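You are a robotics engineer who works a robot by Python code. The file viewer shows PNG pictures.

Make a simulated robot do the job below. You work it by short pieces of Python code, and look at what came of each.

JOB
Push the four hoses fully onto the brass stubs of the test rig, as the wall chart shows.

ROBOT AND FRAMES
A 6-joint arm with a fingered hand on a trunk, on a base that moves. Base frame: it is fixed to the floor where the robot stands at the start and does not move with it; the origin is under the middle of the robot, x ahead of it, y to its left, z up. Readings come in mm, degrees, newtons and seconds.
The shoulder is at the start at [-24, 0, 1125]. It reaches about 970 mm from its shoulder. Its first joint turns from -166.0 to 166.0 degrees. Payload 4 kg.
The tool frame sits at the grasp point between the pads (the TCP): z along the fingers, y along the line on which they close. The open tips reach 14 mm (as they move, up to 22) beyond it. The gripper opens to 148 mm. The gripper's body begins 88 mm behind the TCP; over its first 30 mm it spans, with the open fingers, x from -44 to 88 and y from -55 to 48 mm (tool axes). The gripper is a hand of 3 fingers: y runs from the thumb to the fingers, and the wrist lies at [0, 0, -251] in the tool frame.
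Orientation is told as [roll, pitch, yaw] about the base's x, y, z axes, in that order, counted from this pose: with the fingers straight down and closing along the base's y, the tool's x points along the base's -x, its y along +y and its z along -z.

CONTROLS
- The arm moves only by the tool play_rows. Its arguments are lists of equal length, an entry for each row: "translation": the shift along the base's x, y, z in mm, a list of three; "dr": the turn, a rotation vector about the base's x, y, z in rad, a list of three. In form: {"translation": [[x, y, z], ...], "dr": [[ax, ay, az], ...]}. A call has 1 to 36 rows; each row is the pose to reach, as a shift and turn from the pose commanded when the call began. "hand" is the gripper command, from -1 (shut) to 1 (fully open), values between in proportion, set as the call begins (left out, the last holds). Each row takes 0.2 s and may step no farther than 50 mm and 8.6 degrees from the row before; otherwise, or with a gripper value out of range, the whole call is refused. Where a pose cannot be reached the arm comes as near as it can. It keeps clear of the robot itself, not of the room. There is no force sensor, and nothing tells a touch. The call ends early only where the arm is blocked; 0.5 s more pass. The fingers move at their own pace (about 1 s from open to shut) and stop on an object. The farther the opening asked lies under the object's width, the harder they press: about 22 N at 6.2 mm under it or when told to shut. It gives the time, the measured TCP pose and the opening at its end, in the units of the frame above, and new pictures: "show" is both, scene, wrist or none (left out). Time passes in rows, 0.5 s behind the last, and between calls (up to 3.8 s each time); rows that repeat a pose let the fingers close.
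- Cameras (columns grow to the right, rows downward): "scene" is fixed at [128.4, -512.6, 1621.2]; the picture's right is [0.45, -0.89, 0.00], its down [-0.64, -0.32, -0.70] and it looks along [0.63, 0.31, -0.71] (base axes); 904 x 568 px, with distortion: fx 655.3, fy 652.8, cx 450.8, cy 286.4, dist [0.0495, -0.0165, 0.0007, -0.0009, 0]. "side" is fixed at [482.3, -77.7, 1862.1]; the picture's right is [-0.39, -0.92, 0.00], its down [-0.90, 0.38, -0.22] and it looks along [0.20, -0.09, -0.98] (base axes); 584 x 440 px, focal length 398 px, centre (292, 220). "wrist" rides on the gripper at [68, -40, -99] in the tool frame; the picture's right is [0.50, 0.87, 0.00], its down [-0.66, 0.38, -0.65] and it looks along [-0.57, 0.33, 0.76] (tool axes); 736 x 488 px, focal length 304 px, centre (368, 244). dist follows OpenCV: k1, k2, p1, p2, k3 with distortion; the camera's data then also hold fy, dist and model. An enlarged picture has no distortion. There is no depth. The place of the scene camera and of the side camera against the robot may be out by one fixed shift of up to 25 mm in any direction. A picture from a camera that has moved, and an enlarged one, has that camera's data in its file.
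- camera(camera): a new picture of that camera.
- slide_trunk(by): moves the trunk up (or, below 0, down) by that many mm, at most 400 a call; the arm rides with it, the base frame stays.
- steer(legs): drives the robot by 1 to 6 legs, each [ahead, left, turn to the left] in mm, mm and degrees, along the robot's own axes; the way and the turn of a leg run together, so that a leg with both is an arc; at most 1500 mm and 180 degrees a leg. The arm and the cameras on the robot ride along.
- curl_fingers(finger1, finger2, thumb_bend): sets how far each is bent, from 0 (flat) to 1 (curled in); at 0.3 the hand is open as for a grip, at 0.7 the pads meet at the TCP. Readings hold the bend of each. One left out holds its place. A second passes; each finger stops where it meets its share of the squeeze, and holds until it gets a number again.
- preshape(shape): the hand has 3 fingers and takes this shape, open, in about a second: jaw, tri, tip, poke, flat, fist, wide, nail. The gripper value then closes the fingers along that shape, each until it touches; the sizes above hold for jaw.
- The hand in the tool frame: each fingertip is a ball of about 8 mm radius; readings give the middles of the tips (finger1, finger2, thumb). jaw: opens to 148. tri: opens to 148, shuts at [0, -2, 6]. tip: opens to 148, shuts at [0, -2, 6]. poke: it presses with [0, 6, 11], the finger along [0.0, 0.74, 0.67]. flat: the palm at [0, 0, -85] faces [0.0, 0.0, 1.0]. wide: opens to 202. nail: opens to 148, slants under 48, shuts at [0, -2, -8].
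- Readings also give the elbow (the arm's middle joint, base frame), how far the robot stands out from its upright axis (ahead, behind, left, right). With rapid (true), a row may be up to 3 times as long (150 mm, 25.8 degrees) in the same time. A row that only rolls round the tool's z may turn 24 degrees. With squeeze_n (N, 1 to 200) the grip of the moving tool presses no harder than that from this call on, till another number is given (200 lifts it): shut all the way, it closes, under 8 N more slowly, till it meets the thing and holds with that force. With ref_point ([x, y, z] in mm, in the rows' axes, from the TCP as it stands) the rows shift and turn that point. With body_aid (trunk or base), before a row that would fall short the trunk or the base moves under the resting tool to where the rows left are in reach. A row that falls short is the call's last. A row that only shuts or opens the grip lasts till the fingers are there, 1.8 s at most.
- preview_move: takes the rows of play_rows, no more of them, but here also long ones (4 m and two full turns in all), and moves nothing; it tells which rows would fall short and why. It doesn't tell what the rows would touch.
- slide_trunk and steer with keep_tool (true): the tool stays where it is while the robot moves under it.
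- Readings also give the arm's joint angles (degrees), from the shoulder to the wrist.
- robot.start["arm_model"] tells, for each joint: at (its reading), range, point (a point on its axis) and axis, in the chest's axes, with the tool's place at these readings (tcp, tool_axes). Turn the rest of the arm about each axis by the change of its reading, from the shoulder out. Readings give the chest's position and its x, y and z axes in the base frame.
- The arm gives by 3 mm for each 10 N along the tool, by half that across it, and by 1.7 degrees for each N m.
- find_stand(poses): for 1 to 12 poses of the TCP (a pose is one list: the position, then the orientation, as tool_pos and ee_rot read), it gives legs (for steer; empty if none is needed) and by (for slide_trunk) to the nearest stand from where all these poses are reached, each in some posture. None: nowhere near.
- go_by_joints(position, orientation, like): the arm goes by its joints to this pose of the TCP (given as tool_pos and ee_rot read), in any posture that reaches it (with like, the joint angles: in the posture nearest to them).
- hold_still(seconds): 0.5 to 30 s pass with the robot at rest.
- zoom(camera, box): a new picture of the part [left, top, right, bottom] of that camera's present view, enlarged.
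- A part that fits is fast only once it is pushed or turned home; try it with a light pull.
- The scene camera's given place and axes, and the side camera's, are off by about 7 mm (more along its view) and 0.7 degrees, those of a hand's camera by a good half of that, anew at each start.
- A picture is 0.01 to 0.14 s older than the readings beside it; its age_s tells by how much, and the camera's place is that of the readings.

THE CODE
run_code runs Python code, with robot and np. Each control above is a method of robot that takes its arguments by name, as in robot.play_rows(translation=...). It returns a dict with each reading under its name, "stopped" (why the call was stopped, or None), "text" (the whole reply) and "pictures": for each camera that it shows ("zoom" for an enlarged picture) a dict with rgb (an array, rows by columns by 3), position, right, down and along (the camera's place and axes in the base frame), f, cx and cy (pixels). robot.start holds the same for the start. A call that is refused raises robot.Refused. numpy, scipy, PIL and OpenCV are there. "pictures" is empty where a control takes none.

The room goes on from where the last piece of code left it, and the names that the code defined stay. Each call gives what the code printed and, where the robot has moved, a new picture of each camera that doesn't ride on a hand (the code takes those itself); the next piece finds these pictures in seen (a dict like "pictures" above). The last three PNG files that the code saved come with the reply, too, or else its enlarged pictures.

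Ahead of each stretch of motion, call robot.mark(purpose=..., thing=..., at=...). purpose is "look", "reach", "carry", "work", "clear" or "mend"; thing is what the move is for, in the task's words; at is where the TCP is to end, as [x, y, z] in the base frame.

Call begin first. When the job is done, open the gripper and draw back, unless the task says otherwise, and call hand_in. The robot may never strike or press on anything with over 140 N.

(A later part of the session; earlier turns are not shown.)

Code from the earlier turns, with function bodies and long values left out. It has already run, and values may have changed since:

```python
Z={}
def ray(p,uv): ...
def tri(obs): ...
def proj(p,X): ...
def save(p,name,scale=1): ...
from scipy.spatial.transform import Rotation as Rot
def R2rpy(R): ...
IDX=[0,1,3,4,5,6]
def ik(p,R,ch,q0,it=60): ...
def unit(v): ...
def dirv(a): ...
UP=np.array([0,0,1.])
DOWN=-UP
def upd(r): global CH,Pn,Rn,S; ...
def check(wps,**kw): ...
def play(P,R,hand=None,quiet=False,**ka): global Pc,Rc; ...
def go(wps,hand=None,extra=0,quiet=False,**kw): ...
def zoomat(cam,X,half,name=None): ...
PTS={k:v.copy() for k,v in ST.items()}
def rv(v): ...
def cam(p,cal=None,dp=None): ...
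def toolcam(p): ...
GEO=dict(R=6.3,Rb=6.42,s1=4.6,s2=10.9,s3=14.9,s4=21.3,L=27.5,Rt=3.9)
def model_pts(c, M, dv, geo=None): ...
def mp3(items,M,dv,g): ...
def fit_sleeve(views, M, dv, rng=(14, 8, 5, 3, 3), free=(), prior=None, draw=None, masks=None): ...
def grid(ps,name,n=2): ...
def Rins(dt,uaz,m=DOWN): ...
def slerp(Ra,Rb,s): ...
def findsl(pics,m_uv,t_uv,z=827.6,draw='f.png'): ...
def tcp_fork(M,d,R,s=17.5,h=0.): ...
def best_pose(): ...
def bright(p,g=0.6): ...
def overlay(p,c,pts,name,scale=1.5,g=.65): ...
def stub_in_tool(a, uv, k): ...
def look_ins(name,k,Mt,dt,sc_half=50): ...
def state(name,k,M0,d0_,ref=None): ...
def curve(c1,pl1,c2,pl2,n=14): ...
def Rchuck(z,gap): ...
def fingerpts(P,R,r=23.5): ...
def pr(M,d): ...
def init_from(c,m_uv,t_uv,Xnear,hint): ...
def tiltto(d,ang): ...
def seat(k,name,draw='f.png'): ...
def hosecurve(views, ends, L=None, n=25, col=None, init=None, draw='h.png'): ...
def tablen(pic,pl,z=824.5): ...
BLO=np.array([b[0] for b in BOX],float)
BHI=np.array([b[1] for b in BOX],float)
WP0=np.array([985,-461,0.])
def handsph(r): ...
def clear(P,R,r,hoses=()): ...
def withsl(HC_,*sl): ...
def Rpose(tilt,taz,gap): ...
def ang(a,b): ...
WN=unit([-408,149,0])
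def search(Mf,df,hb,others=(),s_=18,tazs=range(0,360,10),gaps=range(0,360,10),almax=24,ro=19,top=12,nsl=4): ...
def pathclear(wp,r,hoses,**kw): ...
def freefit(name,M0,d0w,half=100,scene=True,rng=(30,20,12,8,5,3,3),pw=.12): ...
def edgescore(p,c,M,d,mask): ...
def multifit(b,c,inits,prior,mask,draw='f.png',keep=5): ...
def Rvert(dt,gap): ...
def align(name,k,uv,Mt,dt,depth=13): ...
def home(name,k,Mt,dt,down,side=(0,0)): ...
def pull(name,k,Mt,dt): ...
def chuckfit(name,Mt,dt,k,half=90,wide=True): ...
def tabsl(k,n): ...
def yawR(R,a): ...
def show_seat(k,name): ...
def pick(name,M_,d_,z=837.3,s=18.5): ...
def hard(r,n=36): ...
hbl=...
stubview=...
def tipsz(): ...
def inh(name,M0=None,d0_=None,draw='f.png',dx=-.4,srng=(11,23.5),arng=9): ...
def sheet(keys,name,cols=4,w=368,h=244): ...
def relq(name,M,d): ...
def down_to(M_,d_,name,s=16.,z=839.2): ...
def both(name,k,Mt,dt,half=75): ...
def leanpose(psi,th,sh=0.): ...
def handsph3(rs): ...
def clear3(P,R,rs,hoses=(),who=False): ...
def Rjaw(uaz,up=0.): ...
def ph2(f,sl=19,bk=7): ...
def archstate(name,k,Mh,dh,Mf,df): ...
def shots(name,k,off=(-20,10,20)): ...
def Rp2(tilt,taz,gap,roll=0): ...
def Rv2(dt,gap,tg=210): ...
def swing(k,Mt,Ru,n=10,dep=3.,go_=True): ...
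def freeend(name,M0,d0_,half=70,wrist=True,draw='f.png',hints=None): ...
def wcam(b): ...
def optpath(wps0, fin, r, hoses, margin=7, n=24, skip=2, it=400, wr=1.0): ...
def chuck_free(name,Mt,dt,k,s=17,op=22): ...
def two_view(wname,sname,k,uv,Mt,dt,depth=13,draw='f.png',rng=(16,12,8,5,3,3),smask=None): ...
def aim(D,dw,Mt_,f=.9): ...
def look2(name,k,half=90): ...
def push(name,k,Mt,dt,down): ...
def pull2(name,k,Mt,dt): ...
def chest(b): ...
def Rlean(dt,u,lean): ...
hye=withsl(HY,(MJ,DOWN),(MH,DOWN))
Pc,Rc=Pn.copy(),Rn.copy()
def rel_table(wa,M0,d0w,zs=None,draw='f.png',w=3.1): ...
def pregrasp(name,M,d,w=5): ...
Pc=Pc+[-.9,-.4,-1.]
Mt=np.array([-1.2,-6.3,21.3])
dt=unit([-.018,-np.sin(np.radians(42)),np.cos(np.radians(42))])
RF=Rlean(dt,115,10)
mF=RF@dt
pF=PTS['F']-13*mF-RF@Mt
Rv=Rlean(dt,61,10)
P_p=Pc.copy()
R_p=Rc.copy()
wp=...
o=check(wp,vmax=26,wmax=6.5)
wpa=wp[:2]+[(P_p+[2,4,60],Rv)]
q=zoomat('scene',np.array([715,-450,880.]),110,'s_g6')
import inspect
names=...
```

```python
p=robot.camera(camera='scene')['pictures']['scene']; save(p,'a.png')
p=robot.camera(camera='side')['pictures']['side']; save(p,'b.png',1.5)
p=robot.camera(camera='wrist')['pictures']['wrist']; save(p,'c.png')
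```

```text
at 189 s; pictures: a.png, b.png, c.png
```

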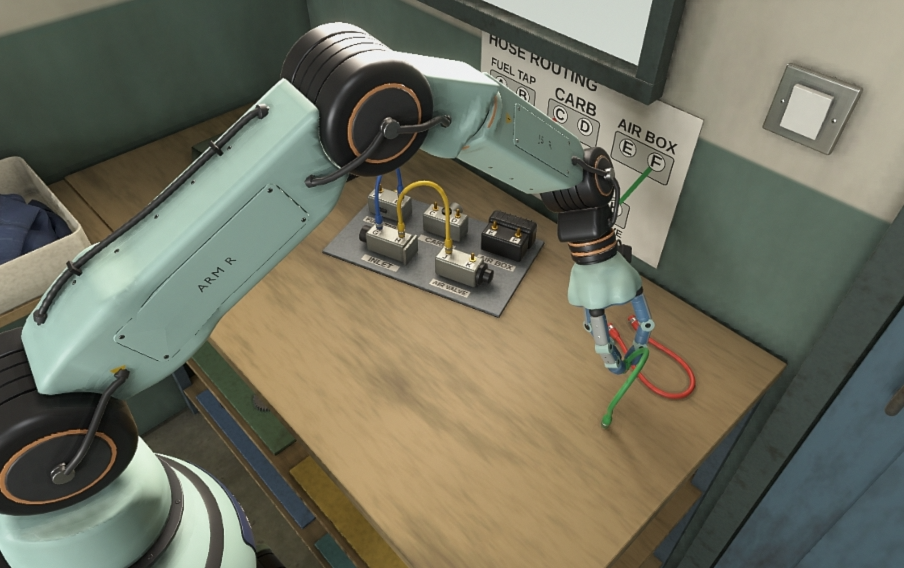

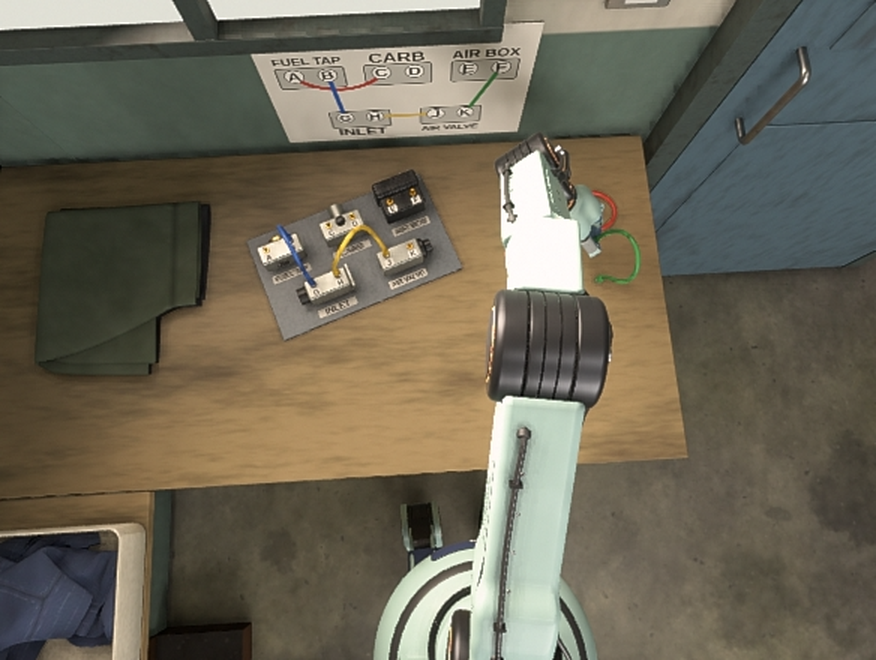

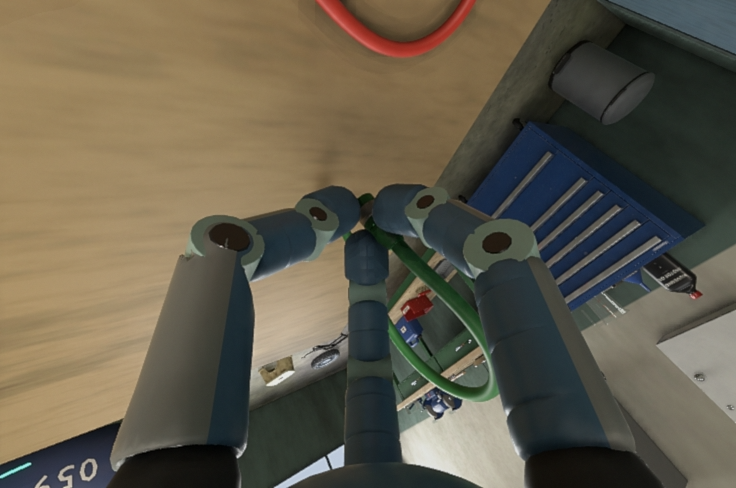

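```python
wq=[(np.array([738.,-443,924]),slerp(Rv,RF,.08))]+wp[3:]
check(wq,vmax=24,wmax=6.5);pathclear(wq,10.5,[hbl,hye],vmax=24,wmax=6.5)
robot.mark(purpose='carry',thing='green hose, first end to stub F',at=pF.tolist())
go(wq,vmax=24,wmax=6.5,extra=1)
Mt,dt=inh('g40',None,dt,srng=(12,22),arng=12)
stubview('g40','F',Mt,dt)
```

```text
rows 15 min [-15.6  40.6  73.  -45.5  44.4  93.2   0. ] max [  8.3  47.5  83.  -38.3  56.1 115.9   0.1] end [-15.6  47.5  73.  -44.7  44.8  93.2   0.1] maxstep [2.3 2.1 2.8 1.2 1.9 2.7 0.1]
[[ 71  82  88  92  94  95  95  87  78  70  62  49  30  19  16]
 [319 312 296 278 259 241 225 210 194 172 152 135 118 107 101]
 [216 212 198 183 167 152 129 107  88  75  66  51  38  32  31]]
t 192.9 stop None pos [929.5, -220.2, 915.3] rot [31.8, 0.9, -156.3] w 5.7 bend [0.69, 0.68, 0.66] 
 tips [[10.0, 2.9, 6.3], [-10.7, 2.3, 7.4], [0.5, -15.3, 6.6]] q [-15.6, 47.6, 0.0, 72.7, -44.2, 44.8, 92.7] base [271.6, -72.0, -19.1]
 meas-cmd [ 1.3  0.  -0.2] [0.2 0.  0. ] fk-cmd [ 0.8  1.1 -0.1]
scores [469, 467, 430, 429, 426]
fit inliers 105/114 {}
mouth [-1.5 -5.4 22.2] alpha 43.9 side -1.5 s 16.7 e 4.9 half 10.4
mouth-stub [ 2.2 -2.7 12.3] [-0.094, 0.187, -0.978]
at 194 s; pictures: scene, side, f.png, a.png, b.png
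```

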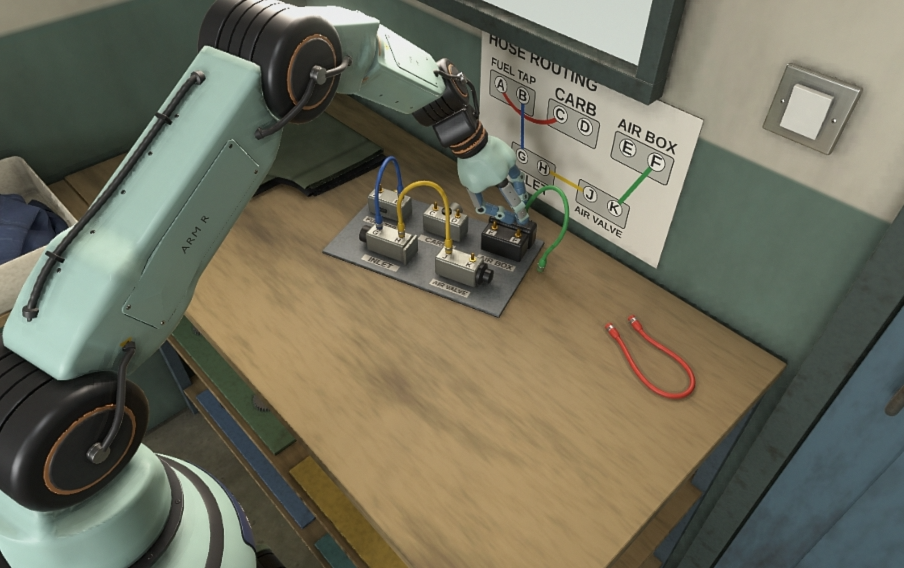

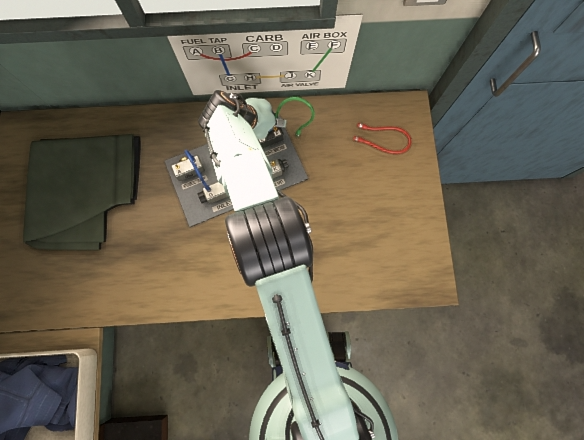

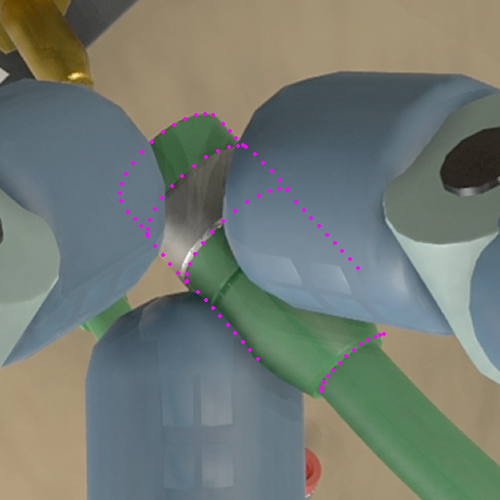

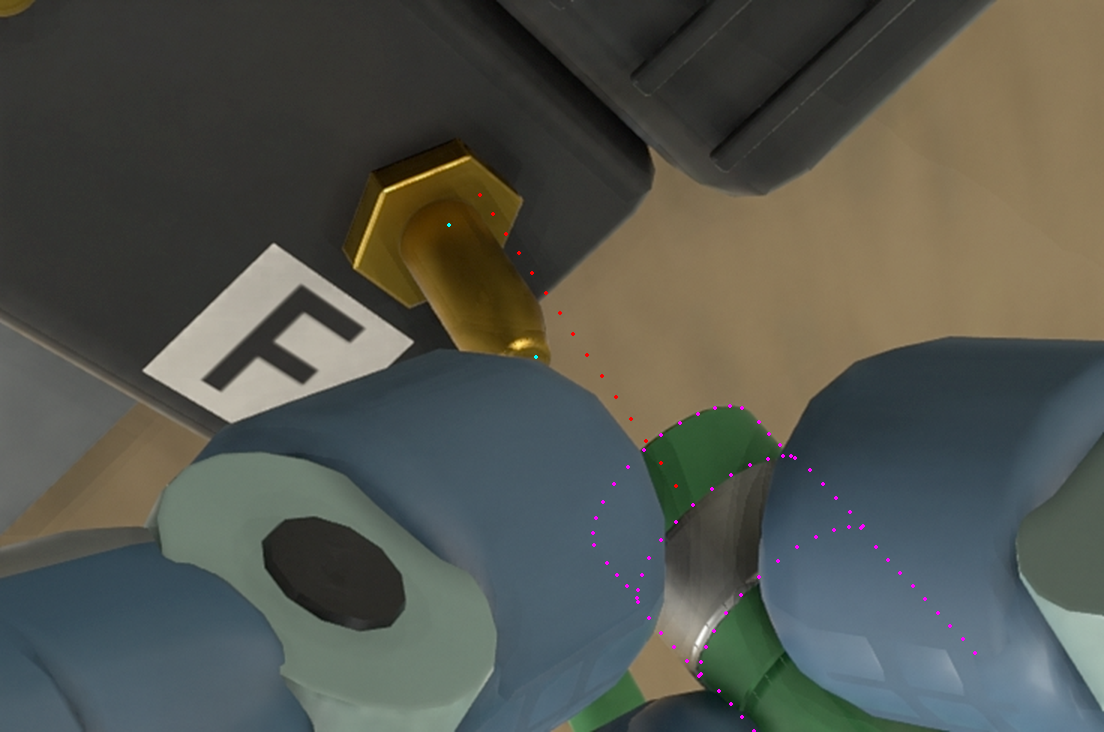

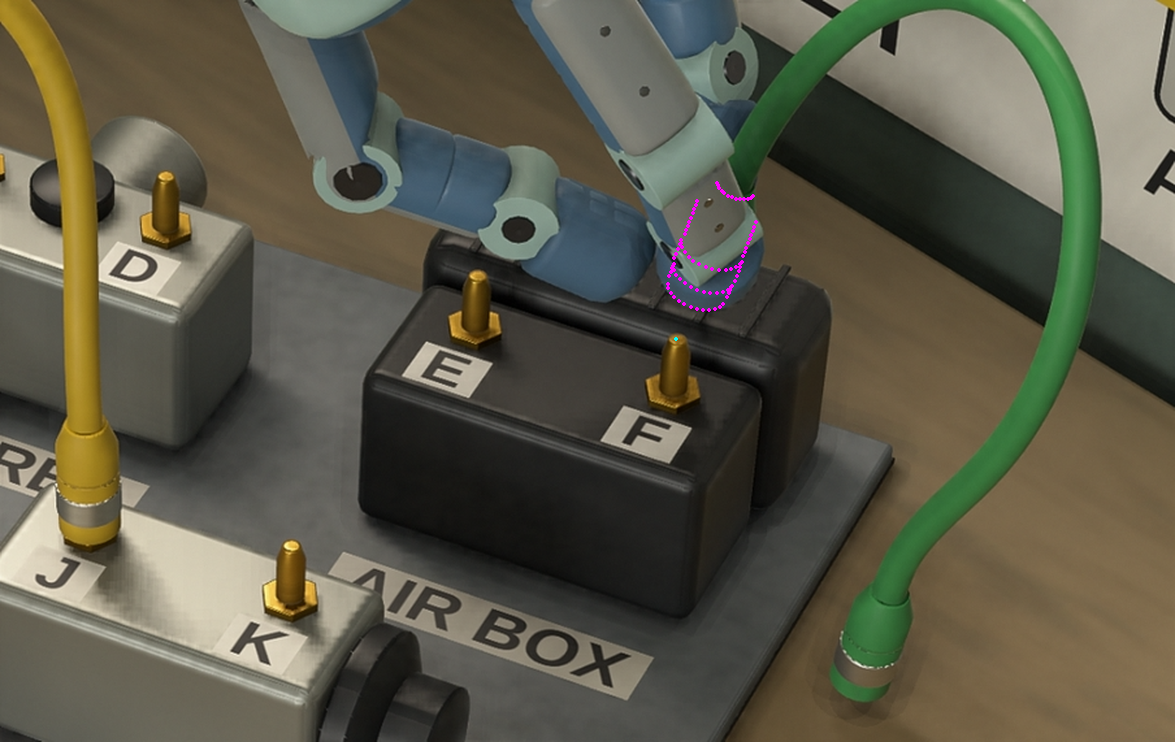

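```python
a=zoomat('scene',PTS['F']+[0,-45,10],100,'s_g40f');b=zoomat('side',PTS['F']+[0,-45,10],100,'d_g40f')
save(a,'a.png');save(b,'c.png',2)
print(a['rgb'].shape,b['rgb'].shape)
print(proj(cam(a),np.array([PTS['F'],best_pose()+Rn@(Mt-27*dt)])),proj(cam(b),np.array([PTS['F'],best_pose()+Rn@(Mt-27*dt)]))*2)
print(WP0,WN,BLO,BHI)
```

```text
(571, 904, 3) (440, 584, 3)
[[378.7 238.3]
 [410.9 156.5]] [[481.  469.1]
 [490.1 413. ]]
[ 985. -461.    0.] [-0.9  0.3  0. ] [[ 908.   -11.   820. ]
 [ 940.    12.   835. ]
 [ 907.  -126.   820. ]
 [ 939.   -98.   835. ]
 [ 919.   -96.   860. ]
 [ 909.  -242.   820. ]
 [ 942.  -244.   820. ]
 [ 819.   -65.   820. ]
 [ 810.   -71.   820. ]
 [ 820.    12.   828. ]
 [ 820.  -199.   820. ]
 [ 820.  -222.   828. ]
 [ 780.  -258.   800. ]
 [ 300.  -700.   700. ]
 [ 922.9   46.   867.2]
 [ 923.3    2.1  867.3]
 [ 924.   -68.7  867.2]
 [ 924.4 -112.8  867.2]
 [ 924.6 -183.4  867.3]
 [ 925.4 -227.5  867.3]
 [ 833.8   -7.4  867.4]
 [ 834.1  -51.2  867.2]
 [ 834.9 -141.2  867.2]
 [ 834.9 -185.   867.1]] [[ 940.    64.   866. ]
 [ 949.    42.   866. ]
 [ 939.   -50.   866. ]
 [ 960.   -76.   862. ]
 [ 936.   -79.   874. ]
 [ 942.  -163.   866. ]
 [ 971.  -160.   874. ]
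 [ 852.    12.   866. ]
 [ 854.   -64.   872. ]
 [ 850.    32.   860. ]
 [ 852.  -123.   866. ]
 [ 852.  -199.   863. ]
 [ 985.    84.   825.5]
 [1400.   700.   821. ]
 [ 929.9   53.   881.2]
 [ 930.3    9.1  881.3]
 [ 931.   -61.7  881.2]
 [ 931.4 -105.8  881.2]
 [ 931.6 -176.4  881.3]
 [ 932.4 -220.5  881.3]
 [ 840.8   -0.4  881.4]
 [ 841.1  -44.2  881.2]
 [ 841.9 -134.2  881.2]
 [ 841.9 -178.   881.1]]
at 194 s; pictures: a.png, c.png
```

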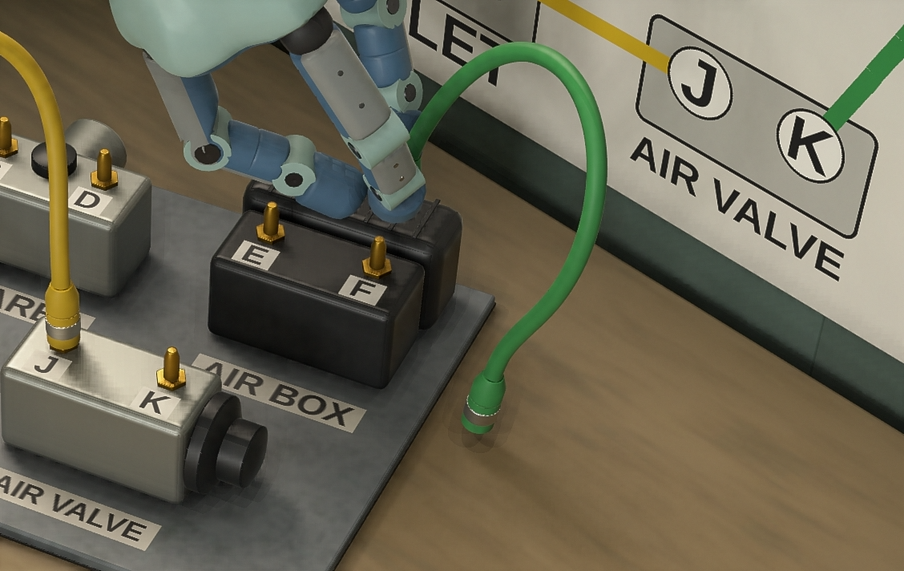

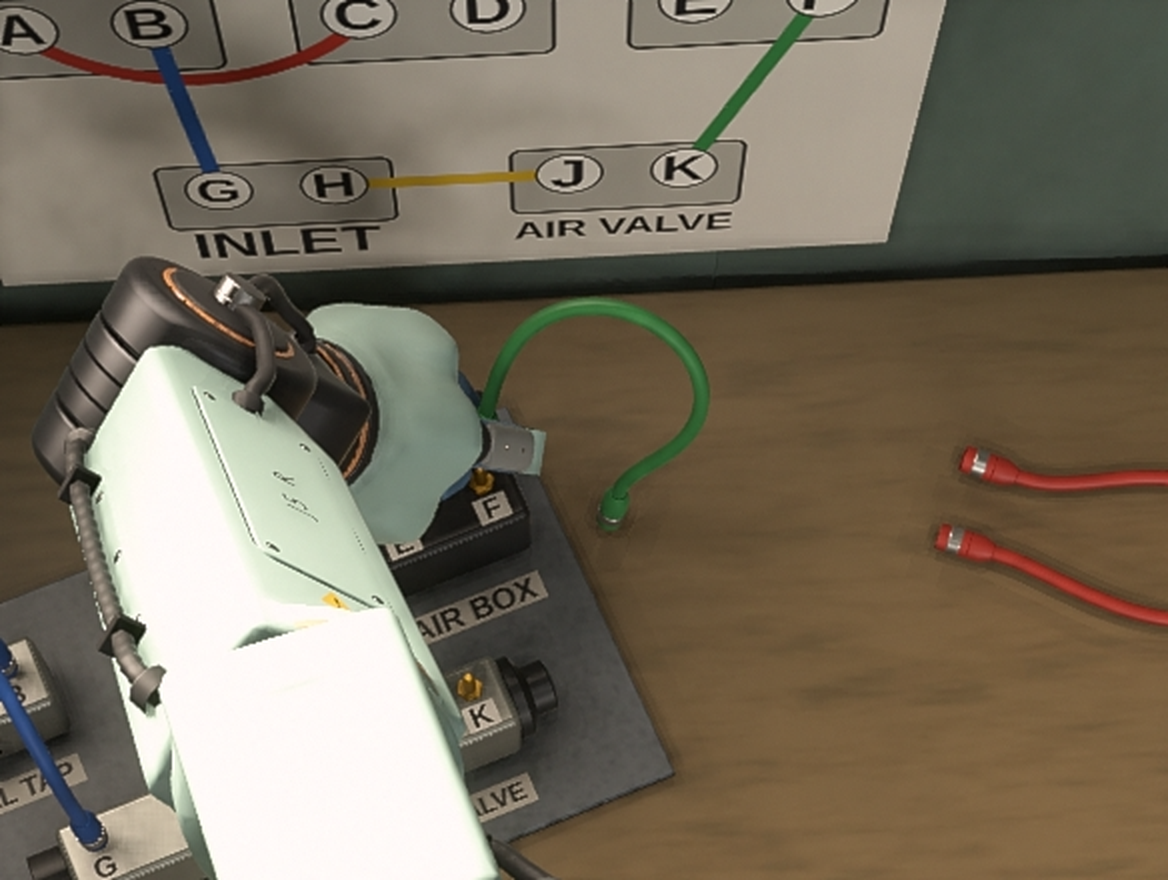

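```python
ca,cb=cam(Z['s_g40f']),cam(Z['d_g40f'])
Mf,e1=tri([(ca,(478,425)),(cb,(609/2,522/2))]);Tf,e2=tri([(ca,(494,376)),(cb,(618/2,490/2))]);print(Mf,e1,Tf,e2)
Mf,df=fit_sleeve([(Z['s_g40f'],ca),(Z['d_g40f'],cb)],Mf,unit(Mf-Tf),rng=(14,10,8,5,3,3));print(Mf,df.round(2).tolist())
Mw=best_pose()+Rn@Mt;dw=Rn@dt
pa=np.array([(416,143),(432,108),(458,75),(490,56),(525,51),(560,64),(585,98),(597,145),(594,200),(580,255),(555,300),(520,332),(500,358)],float)
pb=np.array([(490,400),(500,365),(520,335),(552,314),(595,306),(640,316),(680,345),(701,390),(692,430),(660,457),(630,476)],float)/2
init=np.array([Mw-37*dw,[940,-235,950],[955,-260,965],[955,-300,940],[940,-315,890],[925,-295,868],Mf-37*df])
hg=hosecurve([(ca,pa),(cb,pb)],(Mw-27*dw,dw,Mf-27*df,df),L=None,init=init);print(hg[::2].round(0))
```

```text
[ 906.3 -278.1  827.1] [0.5, 0.5] [ 907.4 -282.1  853.8] [0.4, 0.4]
fit inliers 146/169 {}
[ 906.5 -278.   829.1] [0.05, 0.14, -0.99]
len 255 cost 3.2
[[ 934. -232.  920.]
 [ 936. -234.  932.]
 [ 938. -238.  945.]
 [ 940. -245.  958.]
 [ 939. -255.  970.]
 [ 935. -268.  980.]
 [ 928. -282.  984.]
 [ 919. -295.  982.]
 [ 909. -304.  976.]
 [ 900. -310.  965.]
 [ 893. -312.  951.]
 [ 890. -311.  937.]
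 [ 891. -306.  919.]
 [ 897. -297.  896.]
 [ 903. -286.  872.]]
at 194 s; pictures: none, as the robot has not moved
```

```python
b=Z['wg40'];o,v=ray(toolcam(b),np.array([440.5,226])/1.5);X=Rn.T@(PTS['F']-13*UP-best_pose());X2=o+v*((X-o)@v)
tipw=Rn@X2+13*UP;D=Rn@Mt-tipw;print('fix',Rn@(X-X2),'D',D, 'meas-cmd',best_pose()-Pc)
o,v=ray(toolcam(b),np.array([527,358])/1.5);X=Rn.T@(PTS['F']-.3*UP-best_pose());X2=o+v*((X-o)@v);print('fix by tip',Rn@(X-X2))
```

```text
fix [ 0.4 -0.3  0.2] D [ 2.6 -2.9 12.5] meas-cmd [ 1.1  0.6 -0.2]
fix by tip [ 0.5 -0.1  0. ]
at 194 s; pictures: none, as the robot has not moved
```

```python
D=np.array([2.65,-2.8,12.4]);p0=Pc-D
robot.mark(purpose='carry',thing='green hose, first end onto stub F',at=(p0-4.3*UP).tolist())
off=np.array([-.1,.25,0])
play([p0+[.8,-.8,9],p0+[0,0,5],p0+[0,0,2],p0+off*.5+[0,0,-.8],p0+off+[0,0,-3],p0+off+[0,0,-4.3],p0+off+[0,0,-4.3]],[Rc]*7)
Mt2,dt2=inh('g41',None,dt,srng=(12,22),arng=12)
stubview('g41','F',Mt2,dt2)
```

```text
t 195.5 stop None pos [925.9, -218.1, 899.6] rot [31.8, 1.0, -156.3] w 5.9 bend [0.69, 0.68, 0.66] 
 tips [[10.0, 2.9, 6.3], [-10.7, 2.3, 7.4], [0.5, -15.3, 6.6]] q [-15.7, 48.4, 0.0, 74.2, -46.0, 43.2, 95.3] base [271.7, -72.0, -19.1]
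 meas-cmd [ 0.4 -0.9  0.8] [ 0.3 -0.1  0. ] fk-cmd [-1.  -0.1  0.5]
scores [456, 453, 453, 453, 451]
fit inliers 116/121 {}
mouth [-0.1 -3.5 23. ] alpha 41.5 side 2.3 s 16.2 e 6.1 half 10.4
mouth-stub [ 0.2 -2.  -3.2] [-0.015, 0.178, -0.984]
at 196 s; pictures: scene, side, f.png, a.png, b.png
```

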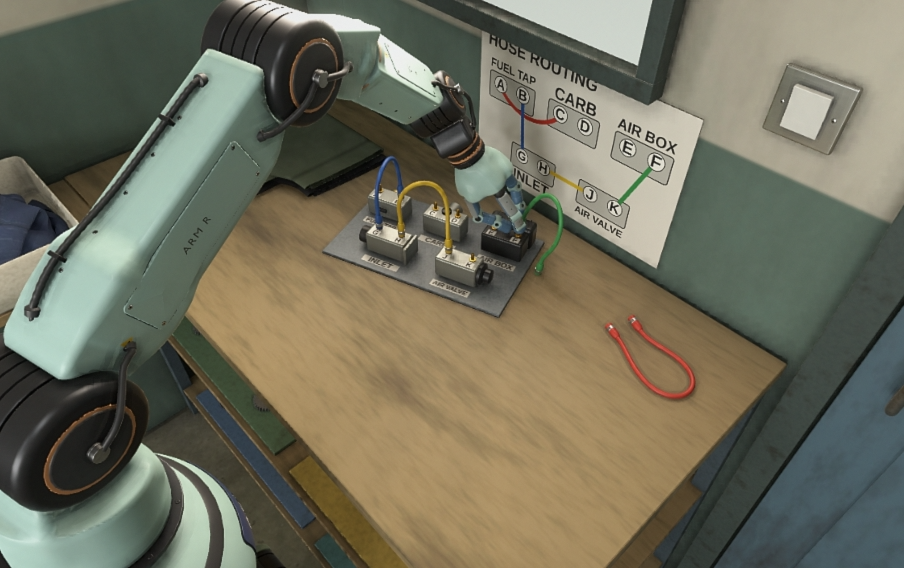

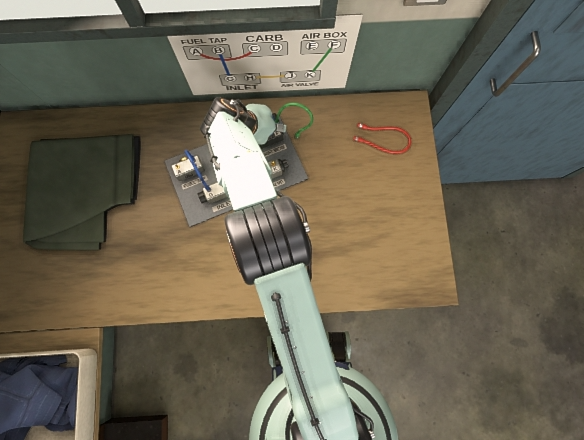

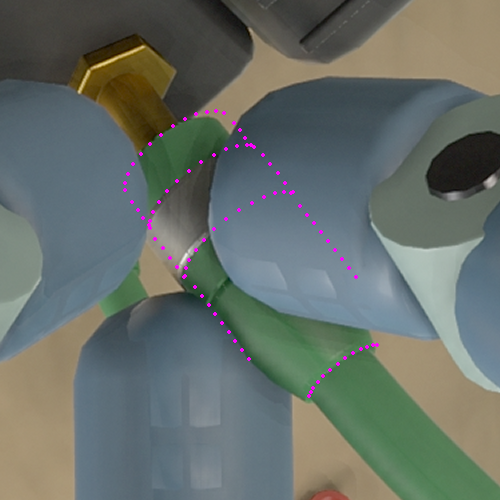

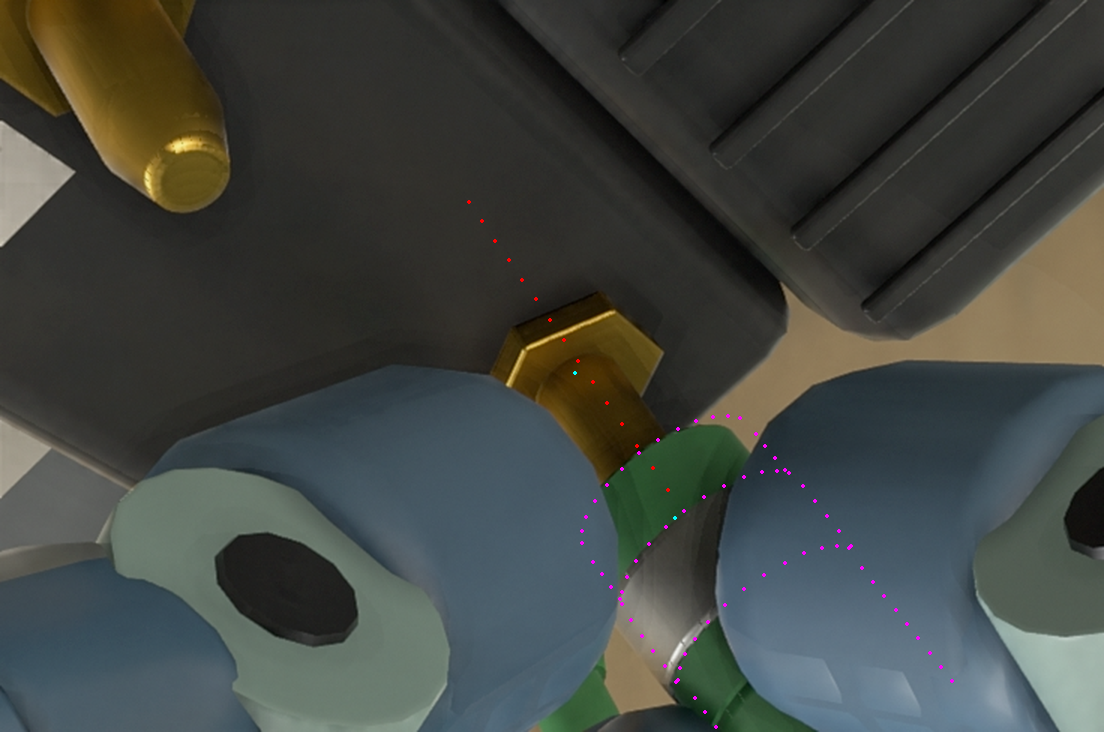

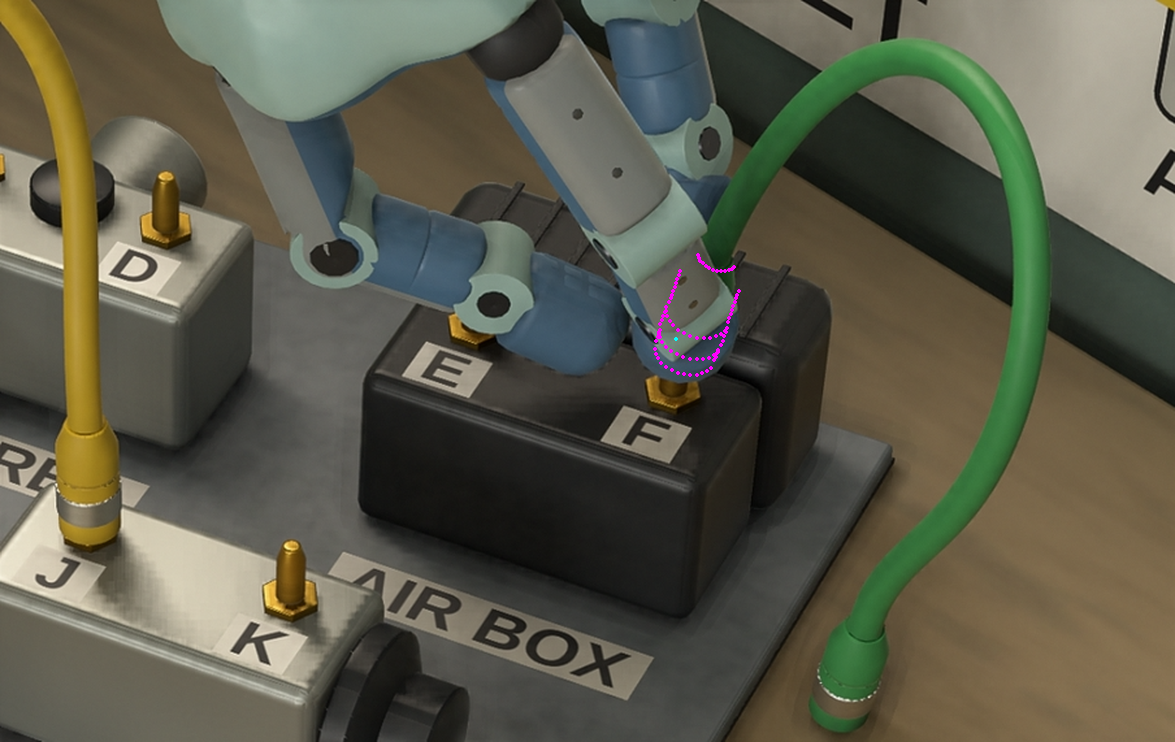

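```python
b=Z['wg41'];ct=toolcam(b);o,v=ray(ct,np.array([576,388])/1.5);X=Rn.T@(PTS['F']-13*UP-best_pose());X2=o+v*((X-o)@v)
tipw=Rn@X2+13*UP;print('fix',Rn@(X-X2),'D old fit',Rn@Mt-tipw,'new',Rn@Mt2-tipw)
overlay(b,ct,[(mp3(model_pts(ct,Mt,dt),Mt,dt,GEO)[0],'magenta'),(X2+np.outer([0,13],Rn.T@UP),'cyan')],'b.png',g=.8)
a=zoomat('scene',PTS['F']+[0,-45,10],100,'s_g41f');b=zoomat('side',PTS['F']+[0,-45,10],100,'d_g41f')
save(a,'a.png');save(b,'c.png',2)
```

```text
fix [ 0.6  0.4 -0.6] D old fit [-1.3 -0.3 -4.2] new [ 0.8 -1.6 -3.8]
at 196 s; pictures: b.png, a.png, c.png
```

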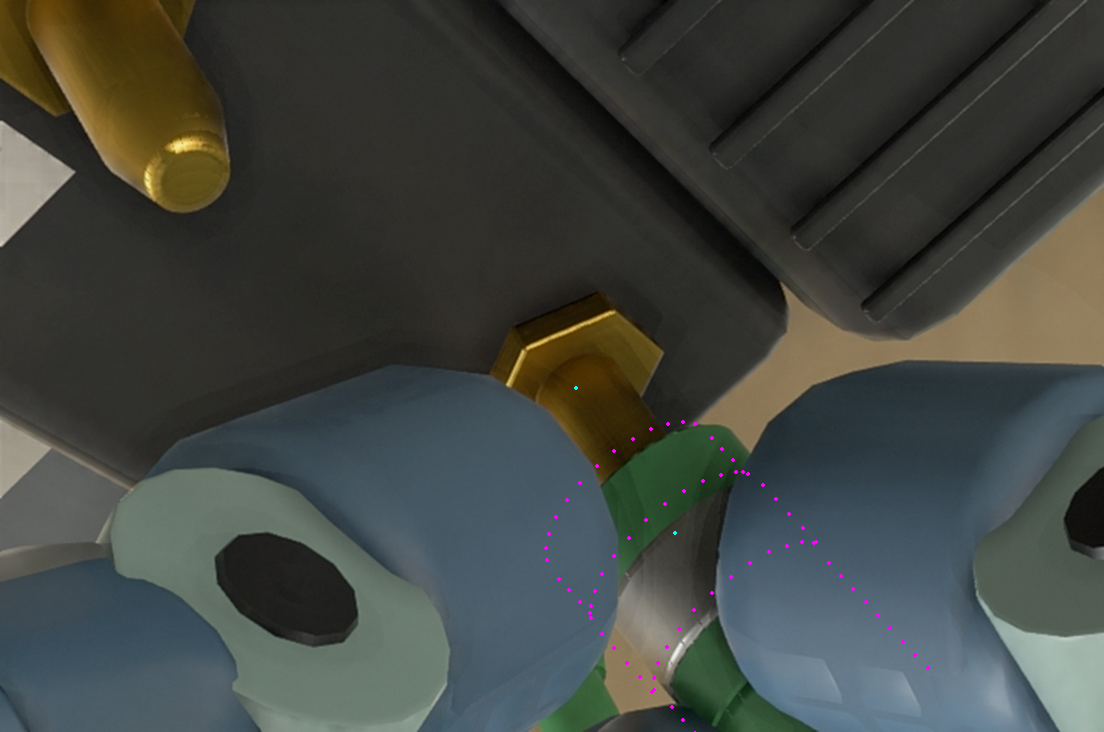

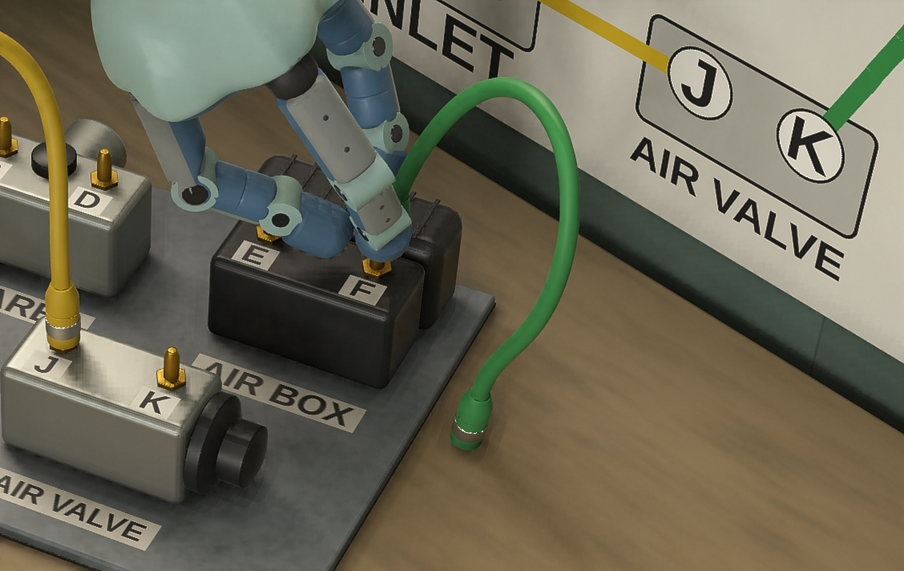

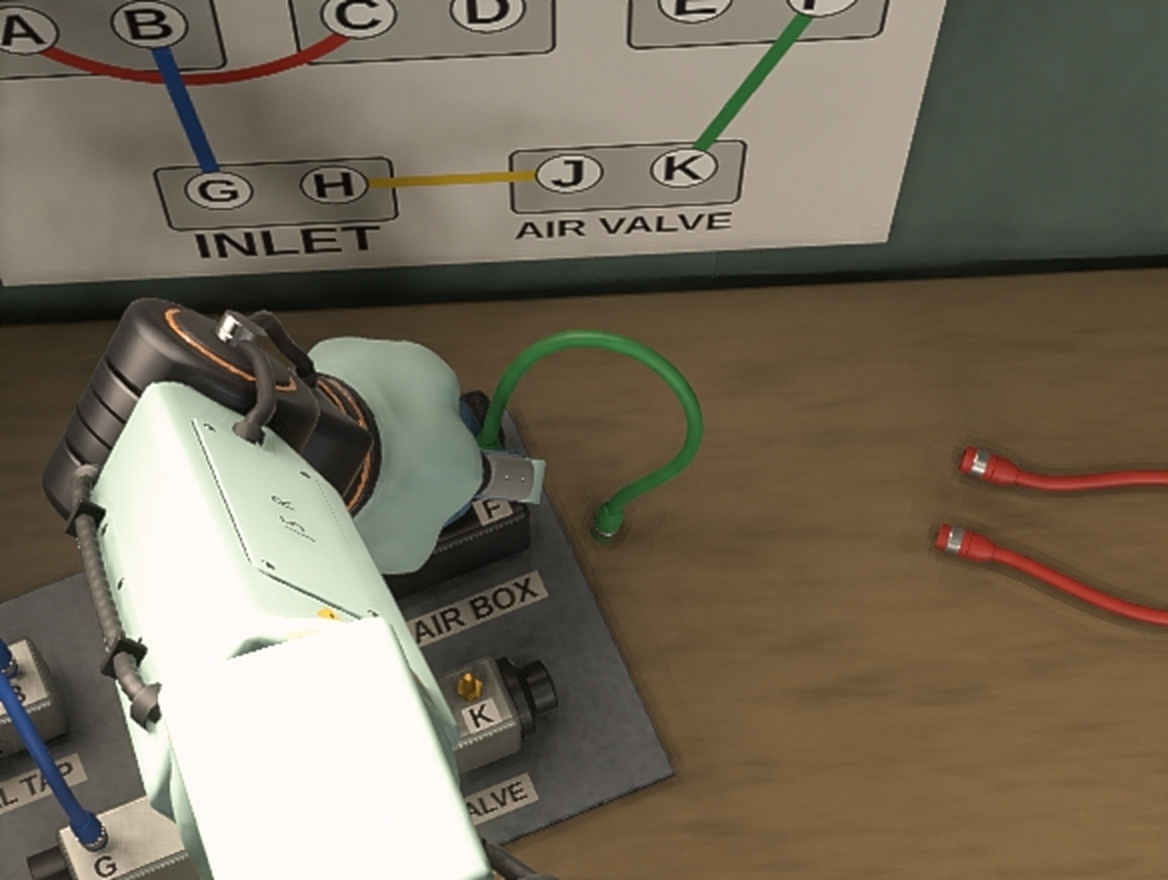

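```python
ca,cb=cam(Z['s_g41f']),cam(Z['d_g41f'])
Mf,e1=tri([(ca,(467,441)),(cb,(604/2,532/2))]);Tf,e2=tri([(ca,(480,395)),(cb,(611/2,503/2))])
Mf,df=fit_sleeve([(Z['s_g41f'],ca),(Z['d_g41f'],cb)],Mf,unit(Mf-Tf),rng=(14,10,8,5,3,3),draw=None);print(Mf,df.round(2).tolist())
Mt3=Rn.T@(tipw-3.3*UP);dt3=unit(dt+dt2);print(Mt3,dt3)
Mw=PTS['F']-3.3*UP;dw=Rn@dt3
pa=np.array([(403,185),(420,150),(445,115),(475,93),(505,87),(537,100),(560,135),(570,190),(566,245),(550,295),(525,335),(497,363),(484,385)],float)
pb=np.array([(490,430),(500,395),(520,365),(550,345),(590,338),(632,348),(670,378),(693,420),(685,457),(655,480),(622,497)],float)/2
init=np.array([Mw-37*dw,[936,-235,935],[945,-260,975],[910,-310,975],[890,-315,930],[895,-295,880],Mf-37*df])
hg=hosecurve([(ca,pa),(cb,pb)],(Mw-27*dw,dw,Mf-27*df,df),L=251,init=init);print(hg[::3].round(0))
ax=unit((Mf-Mw)*[1,1,0]);print('az',np.degrees(np.arctan2(ax[1],ax[0]))%360,'out of plane',((hg-Mw)@np.cross(UP,ax)).round(0))
ch=CH
def leanR(dt,u,lean,laz): return Rins(dt,u,m=rv(np.cross(UP,dirv(laz))*np.radians(lean))@DOWN)
for u,le,laz in[(115,10,295),(95,18,240),(85,20,225),(75,20,225),(75,25,215),(85,25,205)]:
    R=leanR(dt3,u,le,laz);p=Mw-R@Mt3;q,e=ik(p,R,CH,np.array(S['joint angles']))
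    print(u,le,laz,'turn %.0f'%np.degrees(Rot.from_matrix(R@Rc.T).magnitude()),p,q[IDX].round(0),round(e,1),[np.round(clear3(Mw-r_@Mt3,r_,(11,11,15.3),[hbl,hye])[0],1) for r_ in [slerp(Rc,R,f) for f in(0,.25,.5,.75,1)]])
```

```text
fit inliers 154/177 {}
[ 905.9 -274.5  819.5] [0.09, 0.15, -0.99]
[-0.2 -4.8 21.6] [ 0.  -0.7  0.7]
len 251 cost 2.3
[[ 930. -229.  904.]
 [ 934. -235.  924.]
 [ 935. -245.  946.]
 [ 931. -260.  964.]
 [ 922. -278.  971.]
 [ 908. -294.  966.]
 [ 893. -305.  950.]
 [ 884. -306.  928.]
 [ 887. -298.  900.]
 [ 898. -286.  870.]]
az 245.56521270443278 out of plane [ 3.  5.  7.  9. 11. 13. 14. 16. 16. 17. 17. 17. 16. 15. 13. 10.  7.  4.  1. -3. -5. -7. -8. -8. -7. -6. -5. -3. -2. -1.]
115 10 295 turn 2 [ 925.8 -216.9  898.8] [-16.  49.  74. -47.  43.  94.] 0.1 [np.float64(5.5), np.float64(5.5), np.float64(5.5), np.float64(5.5), np.float64(5.4)]
95 18 240 turn 20 [ 924.7 -218.4  899. ] [-15.  49.  72. -42.  45. 111.] 0.0 [np.float64(5.5), np.float64(5.6), np.float64(4.8), np.float64(4.3), np.float64(4.4)]
85 20 225 turn 30 [ 924.8 -217.8  898.9] [-16.  51.  69. -41.  49. 121.] 0.0 [np.float64(5.5), np.float64(4.8), np.float64(3.4), np.float64(3.4), np.float64(4.3)]
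75 20 225 turn 39 [ 926.7 -218.2  899.2] [-15.  55.  58. -34.  60. 120.] 0.0 [np.float64(5.5), np.float64(4.1), np.float64(3.3), np.float64(4.5), np.float64(6.0)]
75 25 215 turn 41 [ 924.2 -218.2  898.8] [-15.  51.  68. -39.  49. 129.] 0.0 [np.float64(5.5), np.float64(4.3), np.float64(3.5), np.float64(4.8), np.float64(6.1)]
85 25 205 turn 35 [ 921.8 -216.5  897.6] [-17.  48.  79. -57.  41. 141.] 0.0 [np.float64(5.5), np.float64(4.4), np.float64(2.2), np.float64(1.2), np.float64(1.5)]
at 196 s; pictures: none, as the robot has not moved
```

```python
Ru=leanR(dt3,82,19,226)
m0=Pc+Rc@Mt3;print('cmd mouth',m0-PTS['F'])
n=7;fs=(1-np.cos(np.pi*np.arange(1,n+1)/n))/2*.55+.45*np.arange(1,n+1)/n
Rs=[slerp(Rc,Ru,f) for f in fs];Ps=[m0-R@Mt3 for R in Rs]
print([np.round(clear3(p,R,(11,11,15.3),[hbl,hye])[0],1) for p,R in zip(Ps,Rs)])
robot.mark(purpose='work',thing='green hose, lean its end on stub F toward the open side',at=Ps[-1].tolist())
play(Ps,Rs)
Mt2,dt2=inh('g42',None,dt3,srng=(12,22),arng=12,draw=None)
b=Z['g42'];ct=toolcam(b);X=Rn.T@(PTS['F']-13*UP-best_pose())
overlay(b,ct,[(mp3(model_pts(ct,Mt2,dt2),Mt2,dt2,GEO)[0],'magenta'),(X+np.outer([0,13],Rn.T@UP),'cyan')],'b.png',g=.8)
print('mouth-stub',best_pose()+Rn@Mt2-PTS['F'],Rn@dt2)
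a=zoomat('scene',PTS['F']+[-20,-35,10],100,'s_g42f');b=zoomat('side',PTS['F']+[-20,-35,10],100,'d_g42f')
save(a,'a.png');save(b,'c.png',2)
```

```text
cmd mouth [-0.3  0.  -3.4]
[np.float64(5.7), np.float64(4.7), np.float64(3.4), np.float64(3.0), np.float64(3.5), np.float64(4.0), np.float64(4.5)]
t 197.3 stop None pos [926.1, -218.4, 899.6] rot [27.9, 11.0, 172.7] w 5.9 bend [0.69, 0.68, 0.66] 
 tips [[10.0, 2.9, 6.3], [-10.5, 2.2, 6.4], [0.5, -15.3, 6.6]] q [-16.0, 52.6, 0.0, 64.5, -39.3, 53.7, 119.9] base [271.6, -72.0, -19.1]
 meas-cmd [ 0.7 -0.7  0.7] [-0.3  0.2  0.1] fk-cmd [-0.6 -0.5 -0.1]
scores [505, 503, 501, 499, 437]
fit inliers 112/122 {}
mouth [-1.6 -4.3 23. ] alpha 45.4 side -1.3 s 16.6 e 7.0 half 10.3
mouth-stub [-1.6 -1.6 -4.3] [ 0.2  0.3 -0.9]
at 198 s; pictures: scene, side, b.png, a.png, c.png
```

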